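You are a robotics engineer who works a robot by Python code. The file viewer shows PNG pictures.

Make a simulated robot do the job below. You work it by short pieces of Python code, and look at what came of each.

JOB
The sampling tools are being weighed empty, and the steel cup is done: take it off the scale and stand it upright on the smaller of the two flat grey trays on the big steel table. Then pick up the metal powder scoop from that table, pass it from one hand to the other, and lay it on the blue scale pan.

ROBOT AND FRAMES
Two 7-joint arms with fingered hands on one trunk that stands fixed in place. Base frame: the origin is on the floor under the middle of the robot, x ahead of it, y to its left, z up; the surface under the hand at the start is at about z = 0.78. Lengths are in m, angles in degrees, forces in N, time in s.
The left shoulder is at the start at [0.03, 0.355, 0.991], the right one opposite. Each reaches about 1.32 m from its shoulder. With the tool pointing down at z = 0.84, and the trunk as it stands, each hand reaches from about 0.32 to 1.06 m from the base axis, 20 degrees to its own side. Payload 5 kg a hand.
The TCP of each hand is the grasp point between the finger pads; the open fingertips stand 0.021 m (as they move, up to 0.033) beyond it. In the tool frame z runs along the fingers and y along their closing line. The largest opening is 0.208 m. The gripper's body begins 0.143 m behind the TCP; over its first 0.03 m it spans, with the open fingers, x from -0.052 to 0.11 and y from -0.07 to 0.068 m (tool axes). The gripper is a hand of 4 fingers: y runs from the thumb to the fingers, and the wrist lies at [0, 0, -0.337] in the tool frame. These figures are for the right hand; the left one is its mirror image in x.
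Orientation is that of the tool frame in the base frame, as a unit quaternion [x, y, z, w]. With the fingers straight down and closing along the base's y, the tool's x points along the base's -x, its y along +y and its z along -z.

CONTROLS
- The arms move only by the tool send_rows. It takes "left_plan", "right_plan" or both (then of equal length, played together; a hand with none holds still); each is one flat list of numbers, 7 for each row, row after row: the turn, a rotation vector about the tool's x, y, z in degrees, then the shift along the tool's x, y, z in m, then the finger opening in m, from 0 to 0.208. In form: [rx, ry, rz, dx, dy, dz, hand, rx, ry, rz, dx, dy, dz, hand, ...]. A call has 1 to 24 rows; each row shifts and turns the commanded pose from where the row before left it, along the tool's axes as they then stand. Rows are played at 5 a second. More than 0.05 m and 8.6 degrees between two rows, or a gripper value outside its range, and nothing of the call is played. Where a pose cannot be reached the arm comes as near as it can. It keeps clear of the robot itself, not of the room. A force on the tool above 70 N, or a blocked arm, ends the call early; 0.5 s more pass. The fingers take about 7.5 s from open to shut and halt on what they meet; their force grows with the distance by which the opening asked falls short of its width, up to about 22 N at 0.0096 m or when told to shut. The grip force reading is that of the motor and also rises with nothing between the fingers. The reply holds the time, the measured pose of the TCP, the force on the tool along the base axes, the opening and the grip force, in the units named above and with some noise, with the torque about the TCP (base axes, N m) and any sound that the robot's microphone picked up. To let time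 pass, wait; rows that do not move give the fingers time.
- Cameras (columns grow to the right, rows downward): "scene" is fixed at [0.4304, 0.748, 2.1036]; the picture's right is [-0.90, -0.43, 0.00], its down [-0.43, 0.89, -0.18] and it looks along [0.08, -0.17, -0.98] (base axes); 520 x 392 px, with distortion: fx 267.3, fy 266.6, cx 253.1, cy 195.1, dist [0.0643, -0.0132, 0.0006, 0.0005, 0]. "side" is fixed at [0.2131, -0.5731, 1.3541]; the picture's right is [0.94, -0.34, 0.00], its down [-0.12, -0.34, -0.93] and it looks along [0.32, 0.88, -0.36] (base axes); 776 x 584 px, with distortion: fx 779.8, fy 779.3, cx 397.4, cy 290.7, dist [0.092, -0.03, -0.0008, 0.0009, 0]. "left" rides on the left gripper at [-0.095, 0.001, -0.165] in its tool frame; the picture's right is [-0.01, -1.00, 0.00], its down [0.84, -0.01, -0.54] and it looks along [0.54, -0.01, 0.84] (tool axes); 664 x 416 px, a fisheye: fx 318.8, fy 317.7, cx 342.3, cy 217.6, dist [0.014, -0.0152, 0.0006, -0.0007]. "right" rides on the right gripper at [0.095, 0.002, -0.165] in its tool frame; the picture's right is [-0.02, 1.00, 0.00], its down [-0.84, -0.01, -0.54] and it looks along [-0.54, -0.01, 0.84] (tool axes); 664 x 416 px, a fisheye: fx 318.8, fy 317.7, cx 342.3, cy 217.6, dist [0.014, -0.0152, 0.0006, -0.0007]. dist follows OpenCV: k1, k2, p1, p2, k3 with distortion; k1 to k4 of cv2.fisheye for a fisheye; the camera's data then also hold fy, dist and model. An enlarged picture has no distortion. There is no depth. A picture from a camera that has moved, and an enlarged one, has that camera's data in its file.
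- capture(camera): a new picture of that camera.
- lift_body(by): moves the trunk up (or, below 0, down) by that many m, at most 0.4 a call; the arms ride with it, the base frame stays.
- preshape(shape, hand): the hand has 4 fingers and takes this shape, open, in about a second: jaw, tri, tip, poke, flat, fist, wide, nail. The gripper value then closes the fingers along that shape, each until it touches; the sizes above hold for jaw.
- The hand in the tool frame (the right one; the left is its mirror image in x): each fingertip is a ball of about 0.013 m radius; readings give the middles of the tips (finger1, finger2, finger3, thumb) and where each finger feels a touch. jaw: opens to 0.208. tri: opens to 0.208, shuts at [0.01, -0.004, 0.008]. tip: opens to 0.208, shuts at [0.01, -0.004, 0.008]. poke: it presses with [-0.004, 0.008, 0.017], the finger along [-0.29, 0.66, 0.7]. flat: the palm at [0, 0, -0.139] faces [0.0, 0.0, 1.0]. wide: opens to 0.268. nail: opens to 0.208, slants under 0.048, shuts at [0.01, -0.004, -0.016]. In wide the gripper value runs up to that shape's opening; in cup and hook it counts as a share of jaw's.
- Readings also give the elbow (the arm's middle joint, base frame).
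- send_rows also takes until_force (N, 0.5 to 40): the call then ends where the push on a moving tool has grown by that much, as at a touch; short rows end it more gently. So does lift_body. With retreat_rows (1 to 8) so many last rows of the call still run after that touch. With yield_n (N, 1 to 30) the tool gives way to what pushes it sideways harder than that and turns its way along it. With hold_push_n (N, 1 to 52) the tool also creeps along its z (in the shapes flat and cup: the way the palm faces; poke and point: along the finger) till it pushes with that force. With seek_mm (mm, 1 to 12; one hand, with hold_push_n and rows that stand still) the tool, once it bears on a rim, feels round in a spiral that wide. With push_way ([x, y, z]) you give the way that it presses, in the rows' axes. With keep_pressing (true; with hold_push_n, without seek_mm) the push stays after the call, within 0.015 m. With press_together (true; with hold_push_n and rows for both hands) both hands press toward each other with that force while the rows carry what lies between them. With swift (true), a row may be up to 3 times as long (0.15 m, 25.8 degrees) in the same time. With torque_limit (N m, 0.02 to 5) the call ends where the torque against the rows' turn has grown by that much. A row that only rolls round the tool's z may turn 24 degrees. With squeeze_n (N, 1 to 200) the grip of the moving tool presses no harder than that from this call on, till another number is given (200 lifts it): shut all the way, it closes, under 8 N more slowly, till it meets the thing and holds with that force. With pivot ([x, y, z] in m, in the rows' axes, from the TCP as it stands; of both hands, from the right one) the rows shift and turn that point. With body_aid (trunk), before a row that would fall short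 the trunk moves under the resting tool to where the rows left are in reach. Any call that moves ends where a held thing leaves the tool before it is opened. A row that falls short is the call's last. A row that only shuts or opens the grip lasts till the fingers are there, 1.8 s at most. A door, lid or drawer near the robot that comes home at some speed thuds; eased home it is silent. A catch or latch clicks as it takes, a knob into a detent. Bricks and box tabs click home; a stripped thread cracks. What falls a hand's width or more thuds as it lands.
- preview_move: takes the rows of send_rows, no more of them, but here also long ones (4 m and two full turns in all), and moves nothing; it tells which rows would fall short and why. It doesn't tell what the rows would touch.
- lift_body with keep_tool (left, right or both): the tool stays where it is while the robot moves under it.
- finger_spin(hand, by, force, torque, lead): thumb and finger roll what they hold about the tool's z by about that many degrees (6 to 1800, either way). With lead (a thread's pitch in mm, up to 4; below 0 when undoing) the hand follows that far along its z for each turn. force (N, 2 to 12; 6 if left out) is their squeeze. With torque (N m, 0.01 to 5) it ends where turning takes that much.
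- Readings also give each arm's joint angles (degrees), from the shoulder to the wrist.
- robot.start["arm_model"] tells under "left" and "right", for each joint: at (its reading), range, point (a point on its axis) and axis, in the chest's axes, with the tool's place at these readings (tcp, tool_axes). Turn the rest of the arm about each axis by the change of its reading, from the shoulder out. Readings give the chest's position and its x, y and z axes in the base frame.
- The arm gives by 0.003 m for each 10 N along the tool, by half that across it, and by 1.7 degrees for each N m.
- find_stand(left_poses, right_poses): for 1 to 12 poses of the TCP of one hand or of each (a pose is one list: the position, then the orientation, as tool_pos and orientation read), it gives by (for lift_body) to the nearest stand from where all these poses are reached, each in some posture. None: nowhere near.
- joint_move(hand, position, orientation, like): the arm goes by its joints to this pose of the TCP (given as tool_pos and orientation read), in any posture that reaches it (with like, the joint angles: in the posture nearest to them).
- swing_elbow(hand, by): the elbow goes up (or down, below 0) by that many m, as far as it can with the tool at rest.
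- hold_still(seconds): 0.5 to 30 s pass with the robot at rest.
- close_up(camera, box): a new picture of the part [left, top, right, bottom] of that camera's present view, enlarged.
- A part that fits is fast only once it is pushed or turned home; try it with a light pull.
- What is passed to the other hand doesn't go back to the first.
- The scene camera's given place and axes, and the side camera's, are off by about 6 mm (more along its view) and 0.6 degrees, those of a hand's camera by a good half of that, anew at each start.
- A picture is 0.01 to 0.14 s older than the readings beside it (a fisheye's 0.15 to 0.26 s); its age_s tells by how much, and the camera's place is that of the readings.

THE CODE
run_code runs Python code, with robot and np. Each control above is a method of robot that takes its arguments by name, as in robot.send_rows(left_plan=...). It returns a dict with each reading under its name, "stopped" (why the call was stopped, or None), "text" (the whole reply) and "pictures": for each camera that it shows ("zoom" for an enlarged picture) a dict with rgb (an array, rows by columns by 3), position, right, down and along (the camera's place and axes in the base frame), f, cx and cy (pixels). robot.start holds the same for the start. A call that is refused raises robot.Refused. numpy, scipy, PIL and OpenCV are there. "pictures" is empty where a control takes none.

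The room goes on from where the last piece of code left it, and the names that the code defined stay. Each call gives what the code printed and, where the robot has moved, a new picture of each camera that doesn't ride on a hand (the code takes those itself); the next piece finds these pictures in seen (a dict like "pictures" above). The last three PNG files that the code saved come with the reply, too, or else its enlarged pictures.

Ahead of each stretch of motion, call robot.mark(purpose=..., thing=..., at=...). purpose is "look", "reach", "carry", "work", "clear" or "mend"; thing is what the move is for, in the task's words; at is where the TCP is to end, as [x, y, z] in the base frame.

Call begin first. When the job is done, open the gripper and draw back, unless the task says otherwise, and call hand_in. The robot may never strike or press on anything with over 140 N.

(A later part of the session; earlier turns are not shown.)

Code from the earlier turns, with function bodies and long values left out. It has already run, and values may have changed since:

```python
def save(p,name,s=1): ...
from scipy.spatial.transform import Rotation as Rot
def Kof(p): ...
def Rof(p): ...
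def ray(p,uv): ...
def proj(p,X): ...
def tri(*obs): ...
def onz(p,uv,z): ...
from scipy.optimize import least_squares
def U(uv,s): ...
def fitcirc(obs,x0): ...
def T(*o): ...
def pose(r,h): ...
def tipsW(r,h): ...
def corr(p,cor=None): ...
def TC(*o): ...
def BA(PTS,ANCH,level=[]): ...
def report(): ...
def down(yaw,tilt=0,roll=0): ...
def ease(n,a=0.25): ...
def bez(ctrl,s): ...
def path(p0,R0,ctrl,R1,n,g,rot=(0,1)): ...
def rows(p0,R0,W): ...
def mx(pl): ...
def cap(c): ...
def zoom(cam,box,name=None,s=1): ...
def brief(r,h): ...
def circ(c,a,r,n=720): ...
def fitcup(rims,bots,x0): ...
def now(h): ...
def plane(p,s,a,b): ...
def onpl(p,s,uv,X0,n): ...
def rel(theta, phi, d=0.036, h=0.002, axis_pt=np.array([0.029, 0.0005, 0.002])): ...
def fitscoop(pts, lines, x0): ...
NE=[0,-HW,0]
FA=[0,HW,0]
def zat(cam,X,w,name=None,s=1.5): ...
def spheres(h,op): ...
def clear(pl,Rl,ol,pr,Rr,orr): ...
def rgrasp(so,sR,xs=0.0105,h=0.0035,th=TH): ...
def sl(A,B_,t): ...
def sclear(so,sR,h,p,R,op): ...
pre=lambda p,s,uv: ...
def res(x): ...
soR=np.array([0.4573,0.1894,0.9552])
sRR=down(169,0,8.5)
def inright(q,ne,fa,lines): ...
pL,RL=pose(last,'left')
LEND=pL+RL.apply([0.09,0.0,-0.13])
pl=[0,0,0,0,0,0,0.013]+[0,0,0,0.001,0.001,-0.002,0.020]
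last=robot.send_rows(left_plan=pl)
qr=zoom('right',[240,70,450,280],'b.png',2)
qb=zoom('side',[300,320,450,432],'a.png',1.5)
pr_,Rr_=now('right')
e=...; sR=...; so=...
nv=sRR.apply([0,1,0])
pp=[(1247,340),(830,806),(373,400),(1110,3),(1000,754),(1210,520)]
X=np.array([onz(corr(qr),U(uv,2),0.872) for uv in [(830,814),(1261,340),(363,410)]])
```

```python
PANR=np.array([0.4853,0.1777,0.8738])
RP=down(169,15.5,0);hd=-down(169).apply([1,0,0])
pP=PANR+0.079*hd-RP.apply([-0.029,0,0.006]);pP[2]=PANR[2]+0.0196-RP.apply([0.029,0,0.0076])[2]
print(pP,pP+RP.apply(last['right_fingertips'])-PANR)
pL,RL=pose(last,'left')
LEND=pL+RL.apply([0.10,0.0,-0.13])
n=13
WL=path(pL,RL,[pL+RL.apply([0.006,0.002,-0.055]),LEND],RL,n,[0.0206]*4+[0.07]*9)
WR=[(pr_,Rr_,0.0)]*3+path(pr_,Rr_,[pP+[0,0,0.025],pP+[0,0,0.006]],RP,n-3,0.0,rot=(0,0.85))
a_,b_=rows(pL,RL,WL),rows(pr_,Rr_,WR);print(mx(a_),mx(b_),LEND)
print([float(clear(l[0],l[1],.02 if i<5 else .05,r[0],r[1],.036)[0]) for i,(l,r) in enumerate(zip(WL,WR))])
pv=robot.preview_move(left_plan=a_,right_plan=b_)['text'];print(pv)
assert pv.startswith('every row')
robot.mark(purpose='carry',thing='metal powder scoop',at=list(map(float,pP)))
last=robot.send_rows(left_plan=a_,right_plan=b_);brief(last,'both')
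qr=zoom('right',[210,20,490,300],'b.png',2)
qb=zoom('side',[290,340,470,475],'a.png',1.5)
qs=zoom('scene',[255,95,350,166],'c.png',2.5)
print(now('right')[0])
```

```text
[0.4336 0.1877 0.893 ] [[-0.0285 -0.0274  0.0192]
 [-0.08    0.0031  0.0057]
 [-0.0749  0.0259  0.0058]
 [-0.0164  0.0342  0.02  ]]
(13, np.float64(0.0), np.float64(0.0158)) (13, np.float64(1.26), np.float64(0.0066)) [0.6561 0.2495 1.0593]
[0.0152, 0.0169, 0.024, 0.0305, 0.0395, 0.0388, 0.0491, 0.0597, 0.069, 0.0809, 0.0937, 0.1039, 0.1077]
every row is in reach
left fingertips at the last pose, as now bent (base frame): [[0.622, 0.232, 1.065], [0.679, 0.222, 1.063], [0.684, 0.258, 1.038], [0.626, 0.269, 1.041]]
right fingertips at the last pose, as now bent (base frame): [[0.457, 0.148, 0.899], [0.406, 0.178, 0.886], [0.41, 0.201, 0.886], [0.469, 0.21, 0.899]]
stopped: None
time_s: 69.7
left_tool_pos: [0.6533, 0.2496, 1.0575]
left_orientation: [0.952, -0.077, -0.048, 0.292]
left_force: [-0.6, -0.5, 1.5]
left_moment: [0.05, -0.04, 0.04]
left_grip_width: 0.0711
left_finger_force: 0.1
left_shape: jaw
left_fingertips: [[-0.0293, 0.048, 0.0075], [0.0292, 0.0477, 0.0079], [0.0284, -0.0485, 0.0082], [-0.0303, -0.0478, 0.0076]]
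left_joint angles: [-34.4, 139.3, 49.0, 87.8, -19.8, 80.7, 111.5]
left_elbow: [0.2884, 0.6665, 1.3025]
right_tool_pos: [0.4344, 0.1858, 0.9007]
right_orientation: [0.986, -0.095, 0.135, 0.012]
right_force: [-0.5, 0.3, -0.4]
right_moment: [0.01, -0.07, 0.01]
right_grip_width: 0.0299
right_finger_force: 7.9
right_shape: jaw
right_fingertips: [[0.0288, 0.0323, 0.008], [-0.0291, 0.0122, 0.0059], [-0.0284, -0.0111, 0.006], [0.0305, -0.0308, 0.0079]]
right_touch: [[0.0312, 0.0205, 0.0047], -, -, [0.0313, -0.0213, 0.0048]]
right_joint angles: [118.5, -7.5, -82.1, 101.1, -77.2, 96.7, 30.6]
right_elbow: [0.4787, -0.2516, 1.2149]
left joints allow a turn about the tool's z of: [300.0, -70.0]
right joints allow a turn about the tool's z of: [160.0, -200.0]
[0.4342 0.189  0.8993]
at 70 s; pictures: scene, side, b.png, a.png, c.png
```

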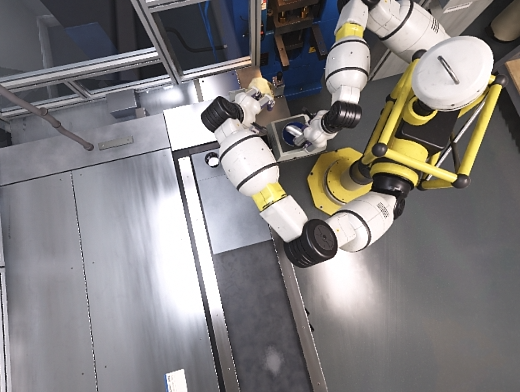

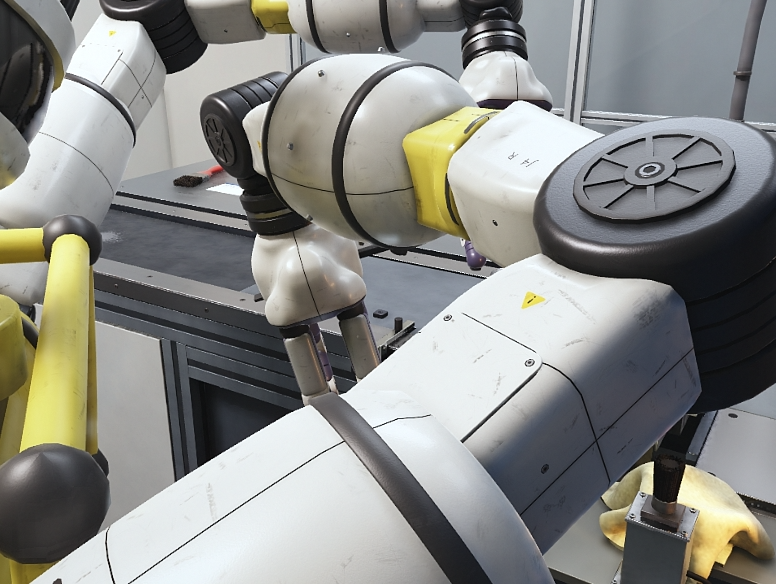

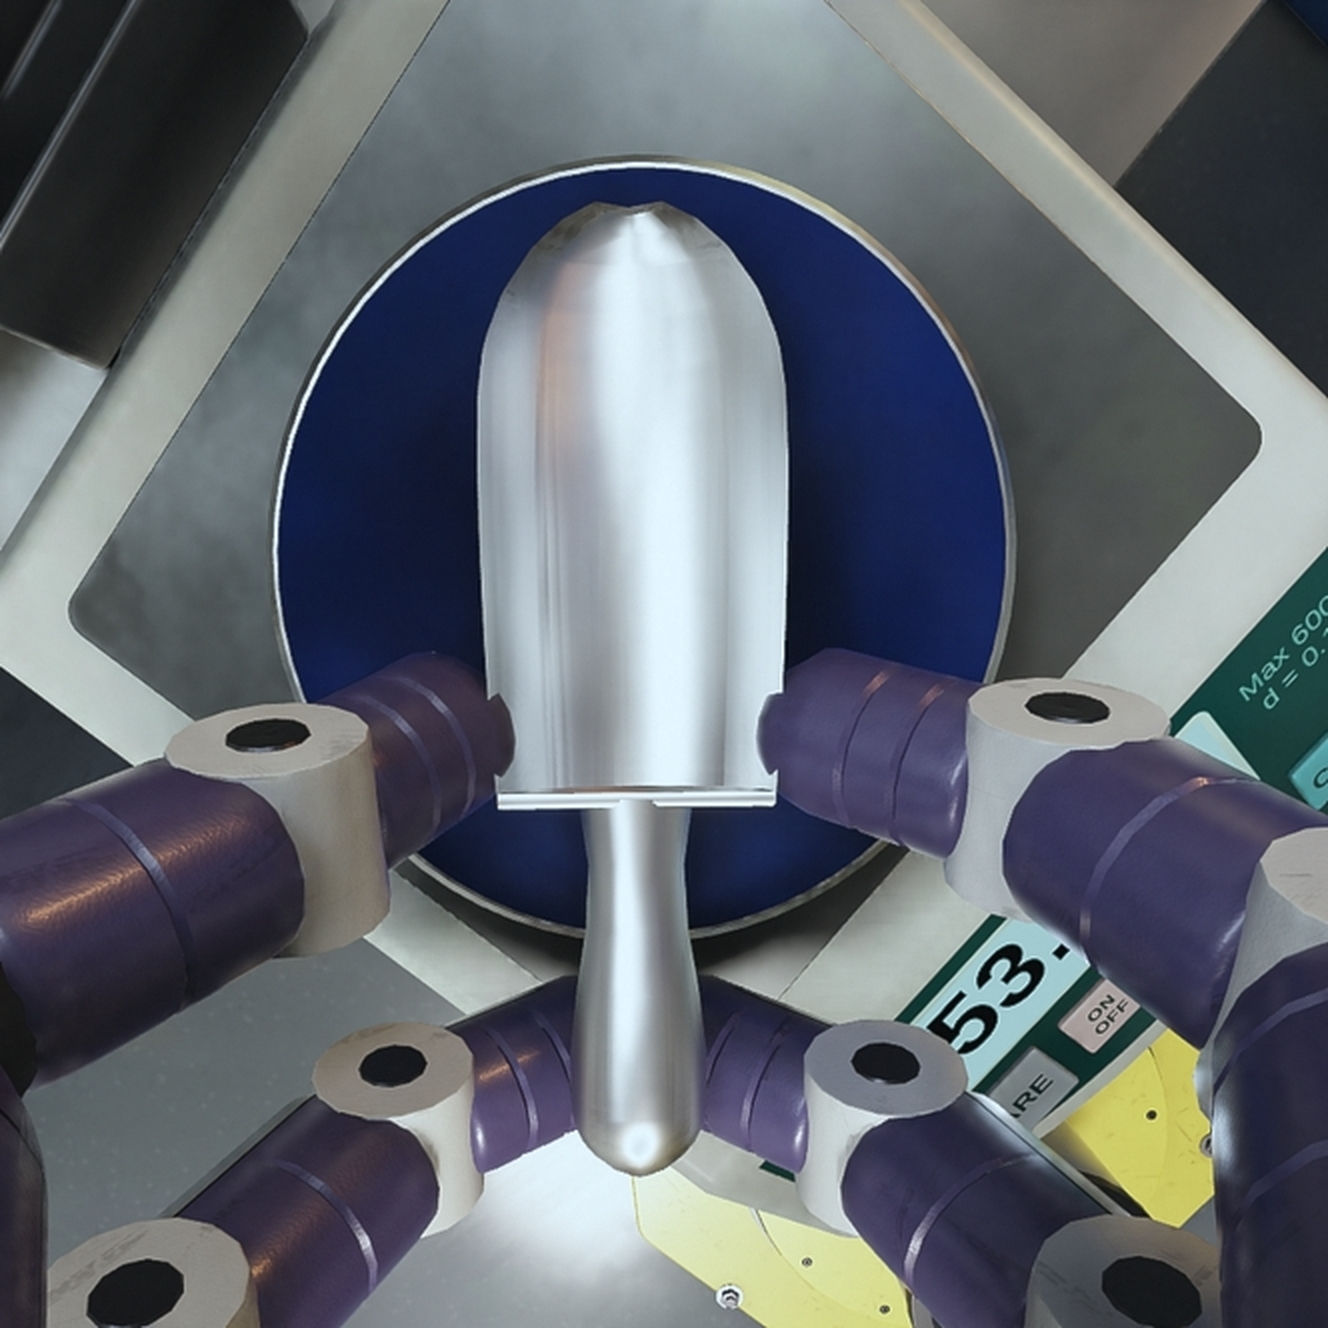

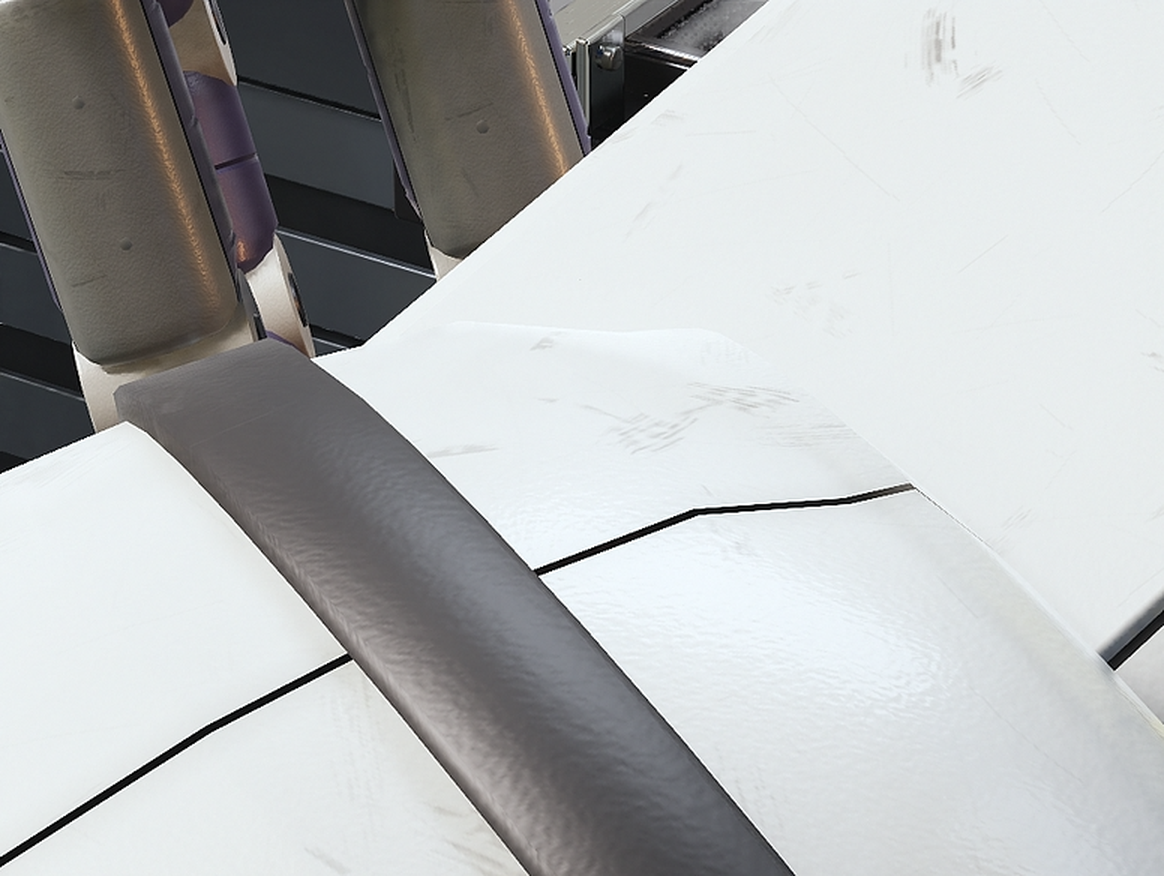

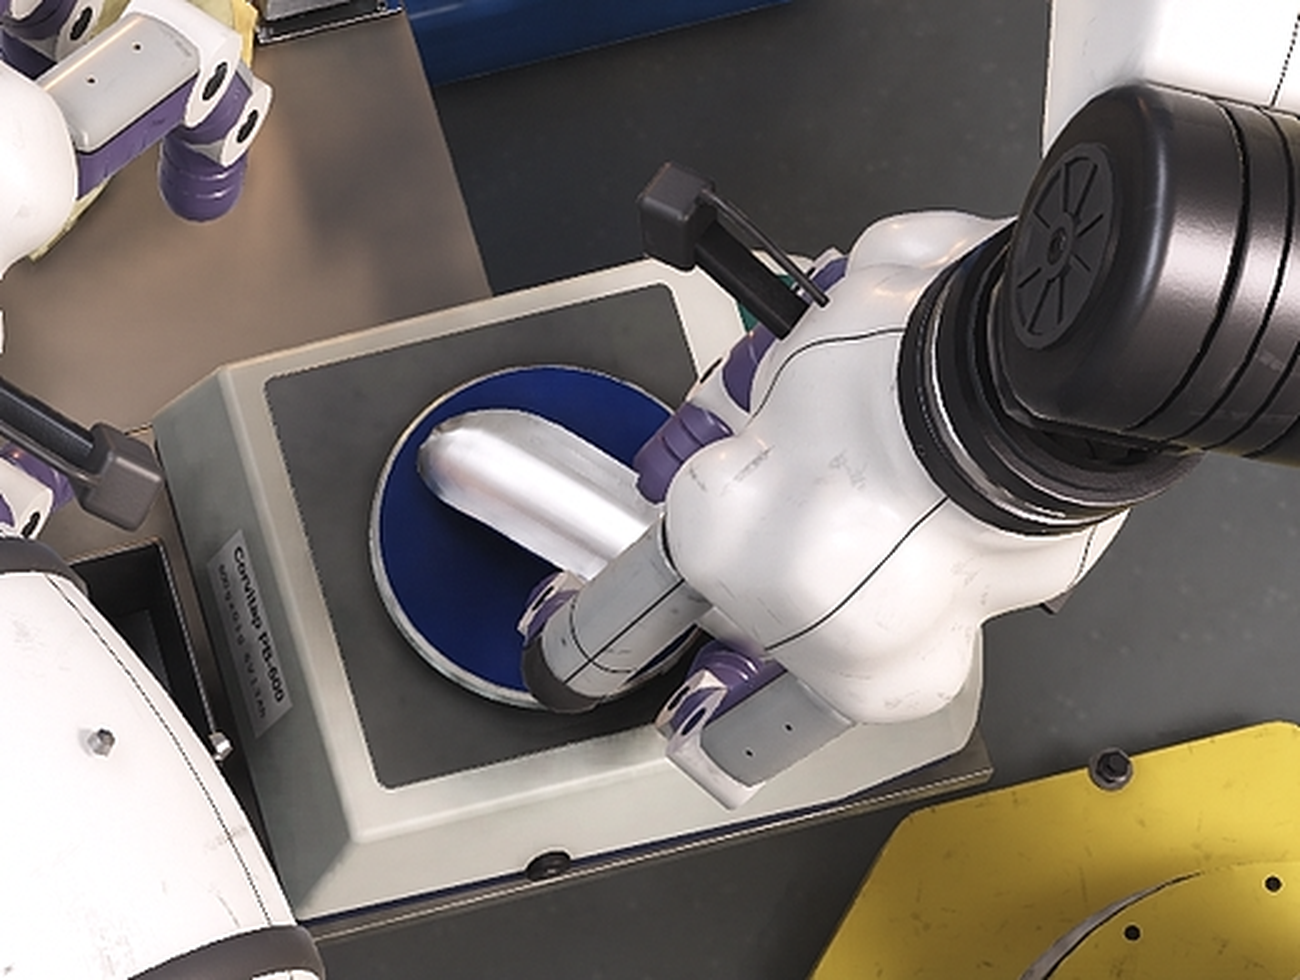

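```python
p,R=now('right')
ops=[0.030,0.033,0.036,0.039,0.042,0.047,0.053,0.059,0.065]
dz=[0.0012,0.0027,0.004]+[0.004]*6
W=[(p-[0,0,d],R,o) for d,o in zip(dz,ops)]
last=robot.send_rows(right_plan=rows(p,R,W));brief(last,'right')
qr=zoom('right',[210,20,490,300],'b.png',2)
```

```text
stopped: None
time_s: 72.5
right_tool_pos: [0.4349, 0.1855, 0.8951]
right_orientation: [0.986, -0.095, 0.135, 0.012]
right_force: [-0.3, -0.7, 0.2]
right_mean force: [-0.06, 0.1, -0.16]
right_moment: [-0.01, 0.0, -0.02]
right_grip_width: 0.0661
right_finger_force: 0.1
right_shape: jaw
right_fingertips: [[0.029, 0.0451, 0.0077], [-0.0288, 0.0455, 0.007], [-0.0294, -0.0444, 0.0077], [0.0295, -0.0452, 0.0077]]
right_joint angles: [118.3, -7.5, -82.4, 101.3, -77.4, 96.5, 30.7]
right_elbow: [0.4788, -0.2507, 1.2151]
right joints allow a turn about the tool's z of: [160.0, -200.0]
at 73 s; pictures: scene, side, b.png
```

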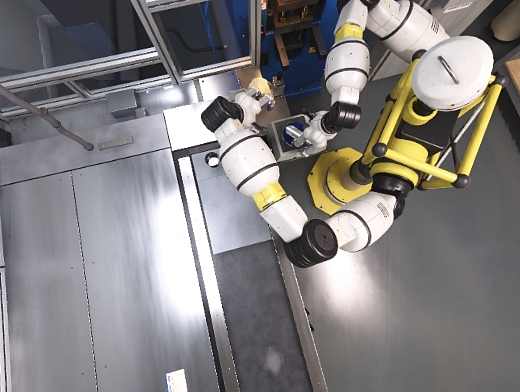

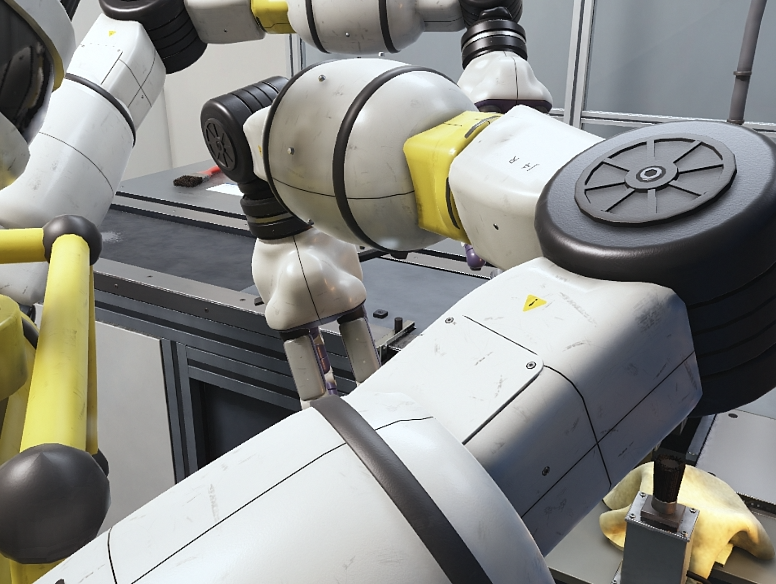

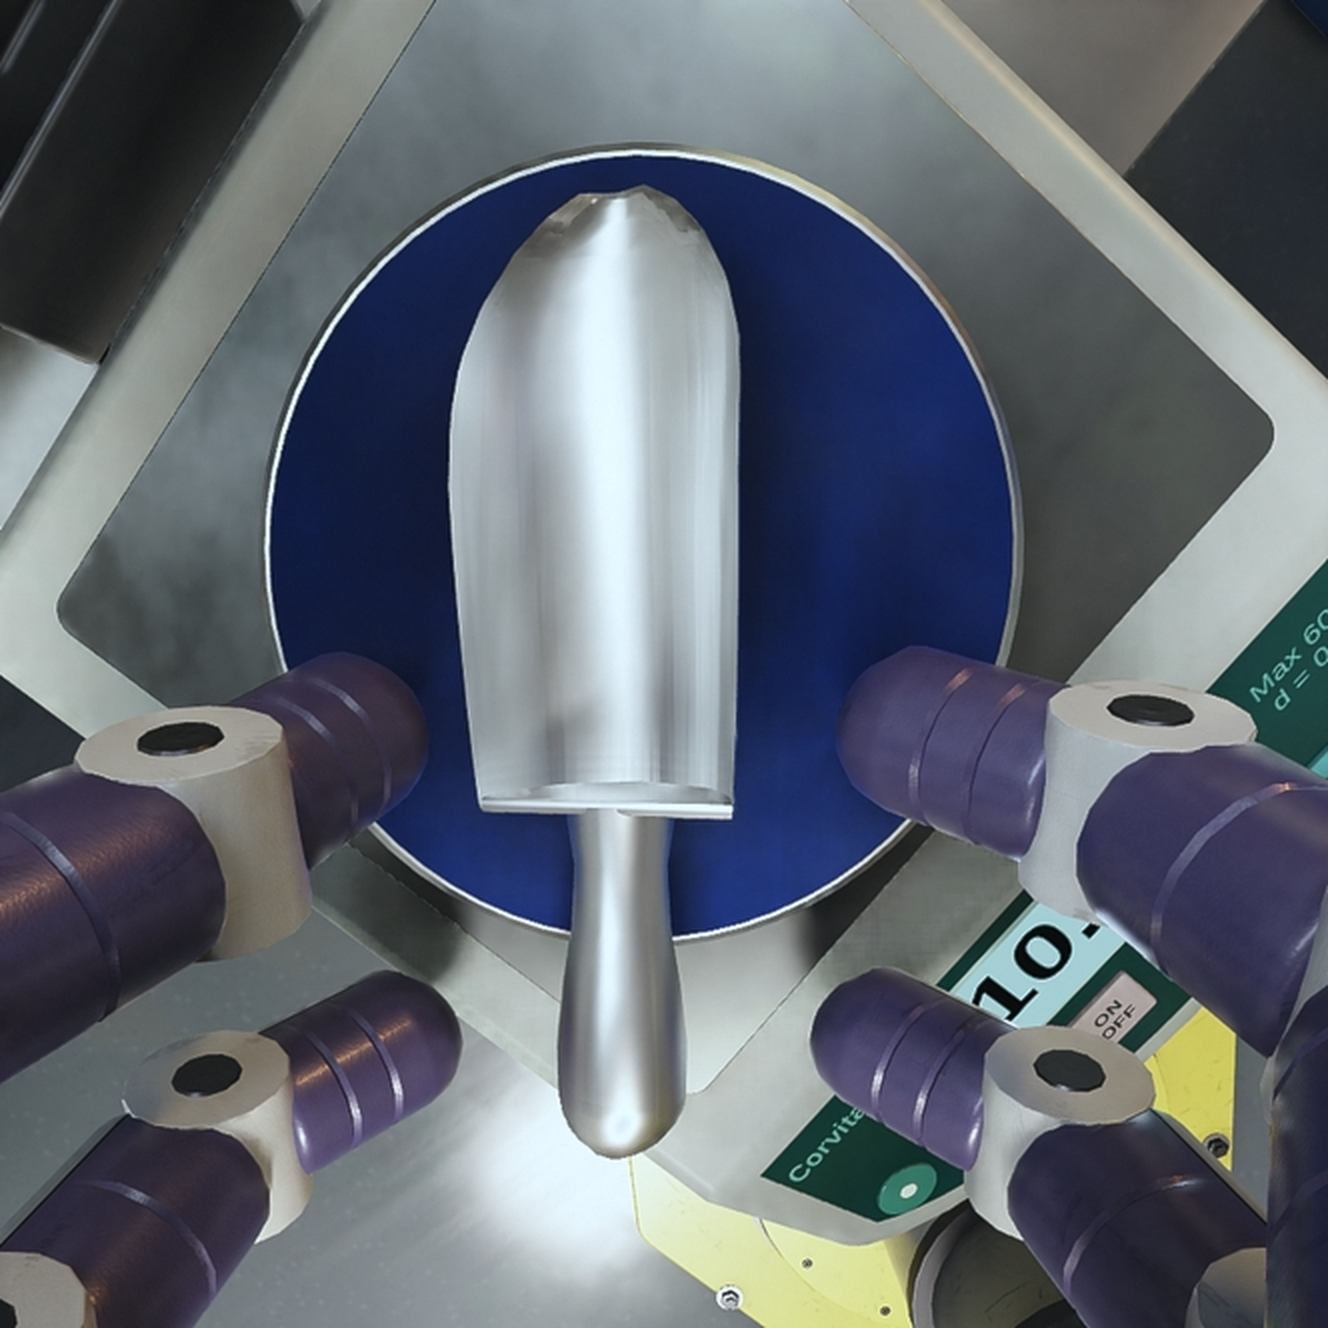

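```python
p,R=pose(last,'right');E=np.array([0.47,0.03,1.07])
W=path(p,R,[p+[0,-0.004,0.08],p+[0,-0.01,0.14],E],down(169,5,0),14,0.12,rot=(0.2,1))
pl=rows(p,R,W);pv=robot.preview_move(right_plan=pl)['text'];print(mx(pl),pv)
pL,RL=pose(last,'left');print(min(float(clear(pL,RL,.07,w[0],w[1],.12)[0]) for w in W))
assert pv.startswith('every row')
robot.mark(purpose='clear',thing='metal powder scoop',at=list(map(float,E)))
last=robot.send_rows(right_plan=pl);brief(last,'both')
qs=zoom('scene',[185,90,345,210],'a.png',2.5)
qb=zoom('side',[270,230,570,455],'b.png',1.5)
qr=cap('right');save(qr,'c.png',2)
```

```text
(14, np.float64(1.15), np.float64(0.023)) every row is in reach
right fingertips at the last pose, as now bent (base frame): [[0.489, -0.02, 1.065], [0.432, -0.009, 1.06], [0.45, 0.079, 1.06], [0.507, 0.068, 1.065]]
0.0896
stopped: None
time_s: 75.8
left_tool_pos: [0.6544, 0.2503, 1.0582]
left_orientation: [0.952, -0.077, -0.047, 0.292]
left_force: [0.0, 1.0, 1.3]
left_moment: [0.03, 0.03, 0.0]
left_grip_width: 0.0711
left_finger_force: 0.1
left_shape: jaw
left_fingertips: [[-0.0293, 0.048, 0.0075], [0.0292, 0.0477, 0.0079], [0.0284, -0.0485, 0.0082], [-0.0303, -0.0478, 0.0076]]
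left_joint angles: [-34.4, 139.3, 48.9, 87.8, -19.8, 80.6, 111.5]
left_elbow: [0.2891, 0.6677, 1.3045]
right_tool_pos: [0.4681, 0.0292, 1.0703]
right_orientation: [0.994, -0.096, 0.044, 0.003]
right_force: [-0.4, -0.3, 0.4]
right_moment: [-0.06, 0.04, 0.01]
right_grip_width: 0.1183
right_finger_force: 0.0
right_shape: jaw
right_fingertips: [[0.0296, 0.0728, 0.0078], [-0.0289, 0.0728, 0.0081], [-0.0287, -0.073, 0.0082], [0.0294, -0.0721, 0.0079]]
right_joint angles: [129.1, 12.0, -80.3, 97.8, -56.3, 101.2, 12.6]
right_elbow: [0.4295, -0.4246, 1.3014]
right joints allow a turn about the tool's z of: [190.0, -190.0]
at 76 s; pictures: scene, side, a.png, b.png, c.png
```

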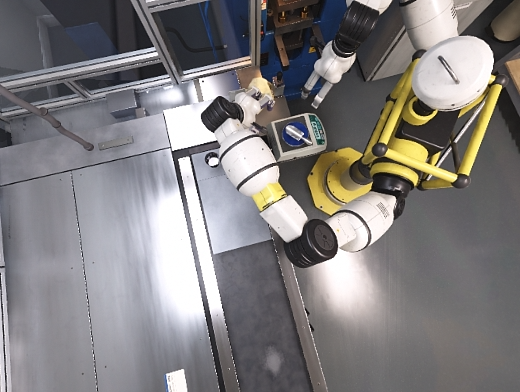

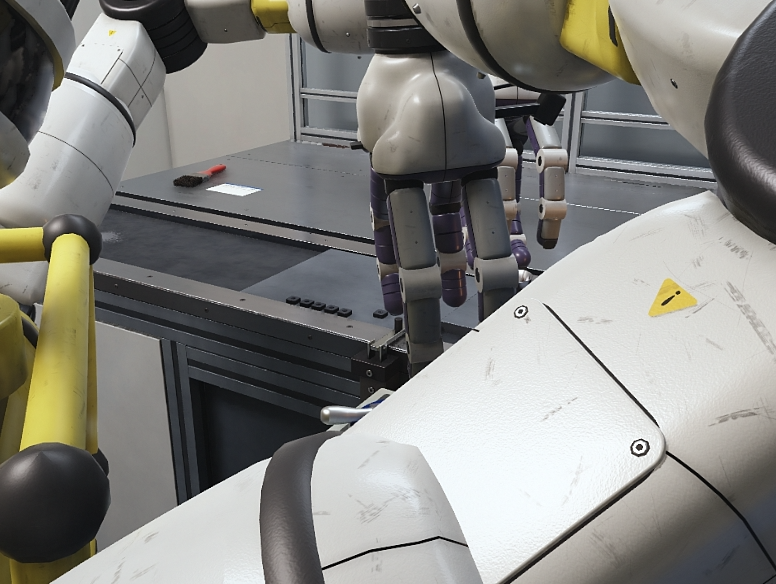

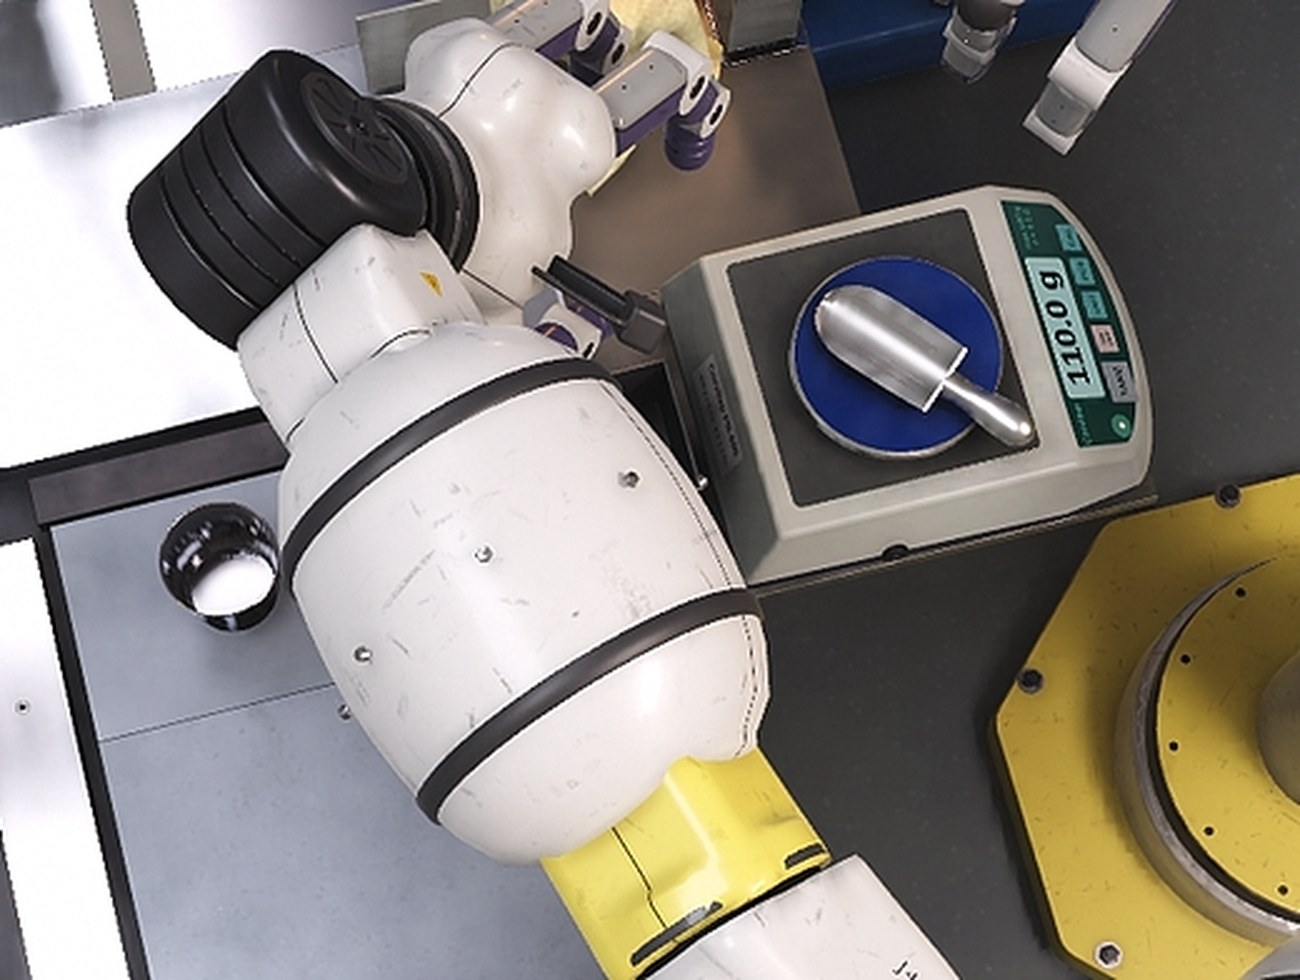

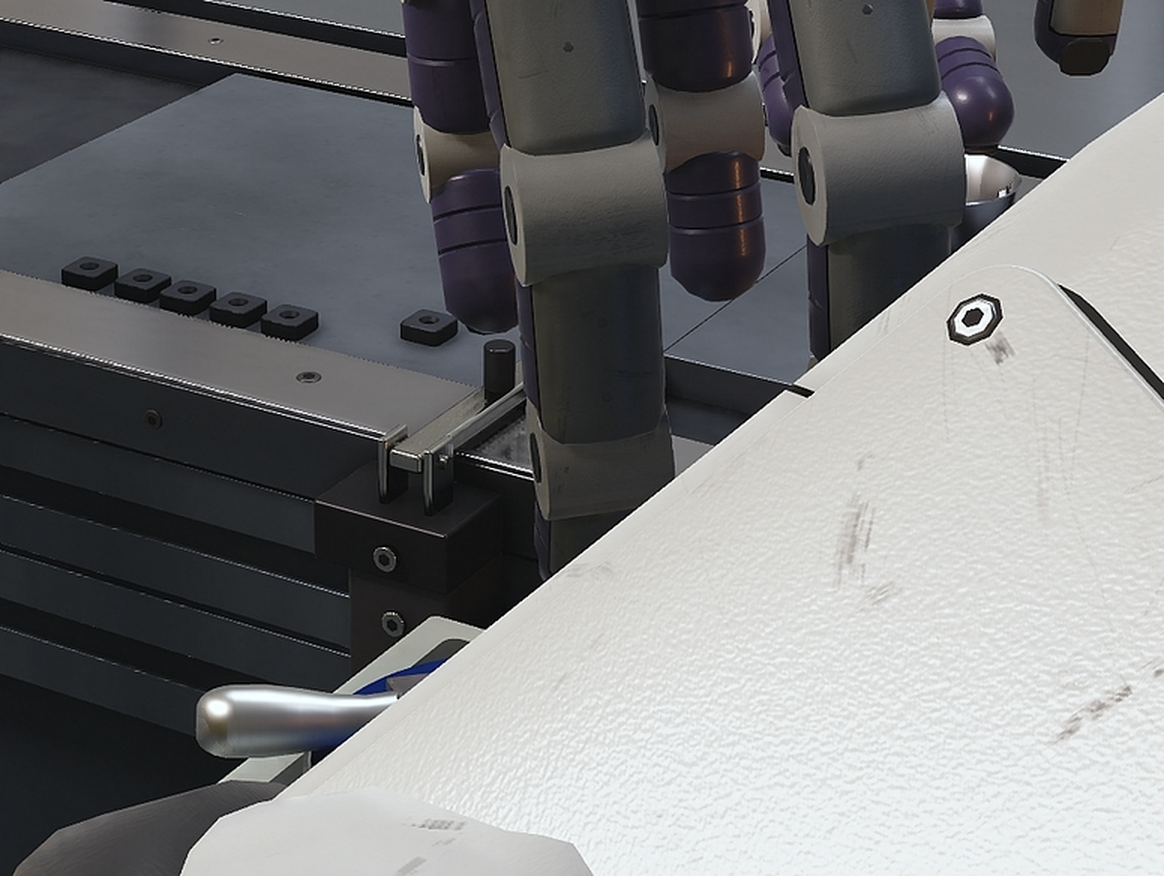

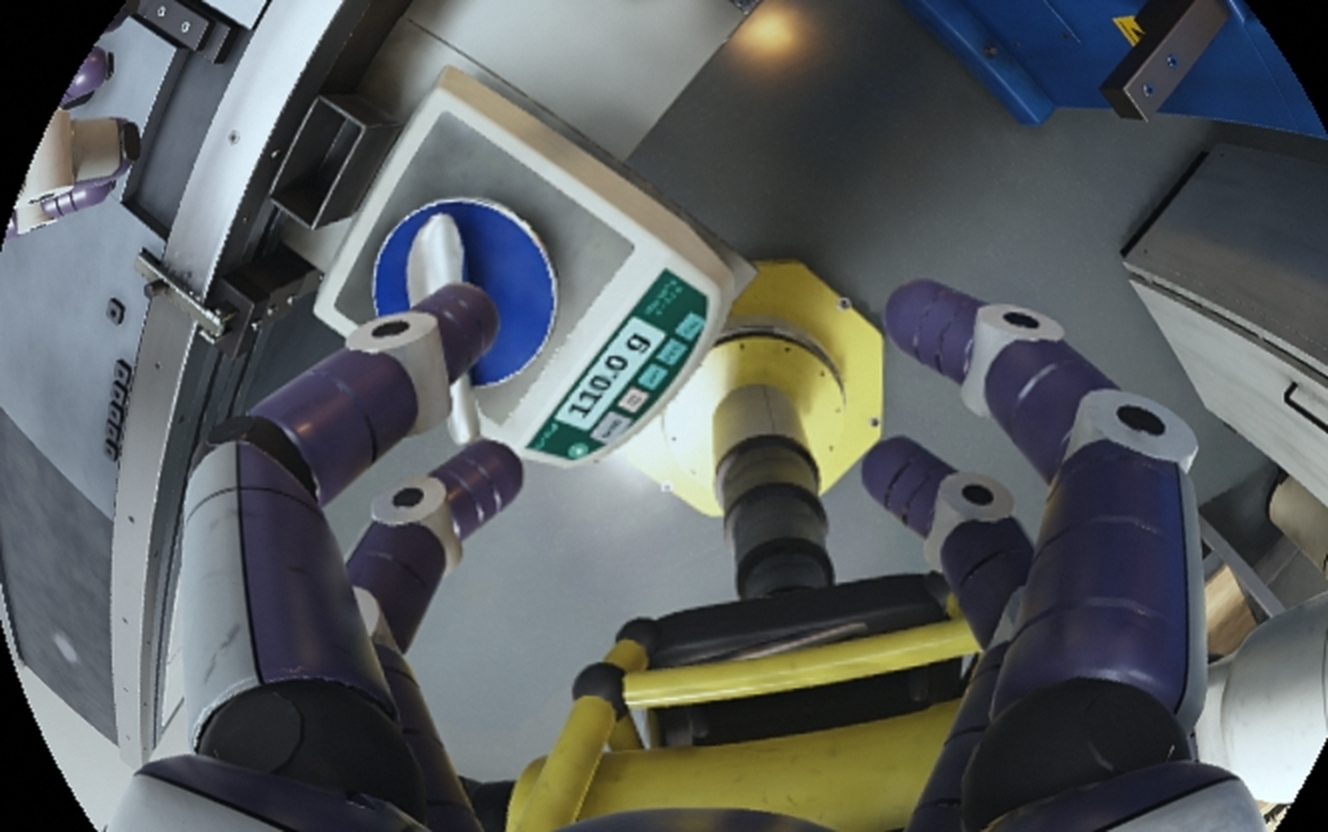

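Request:
hand_in()

```text
Handed in.
```

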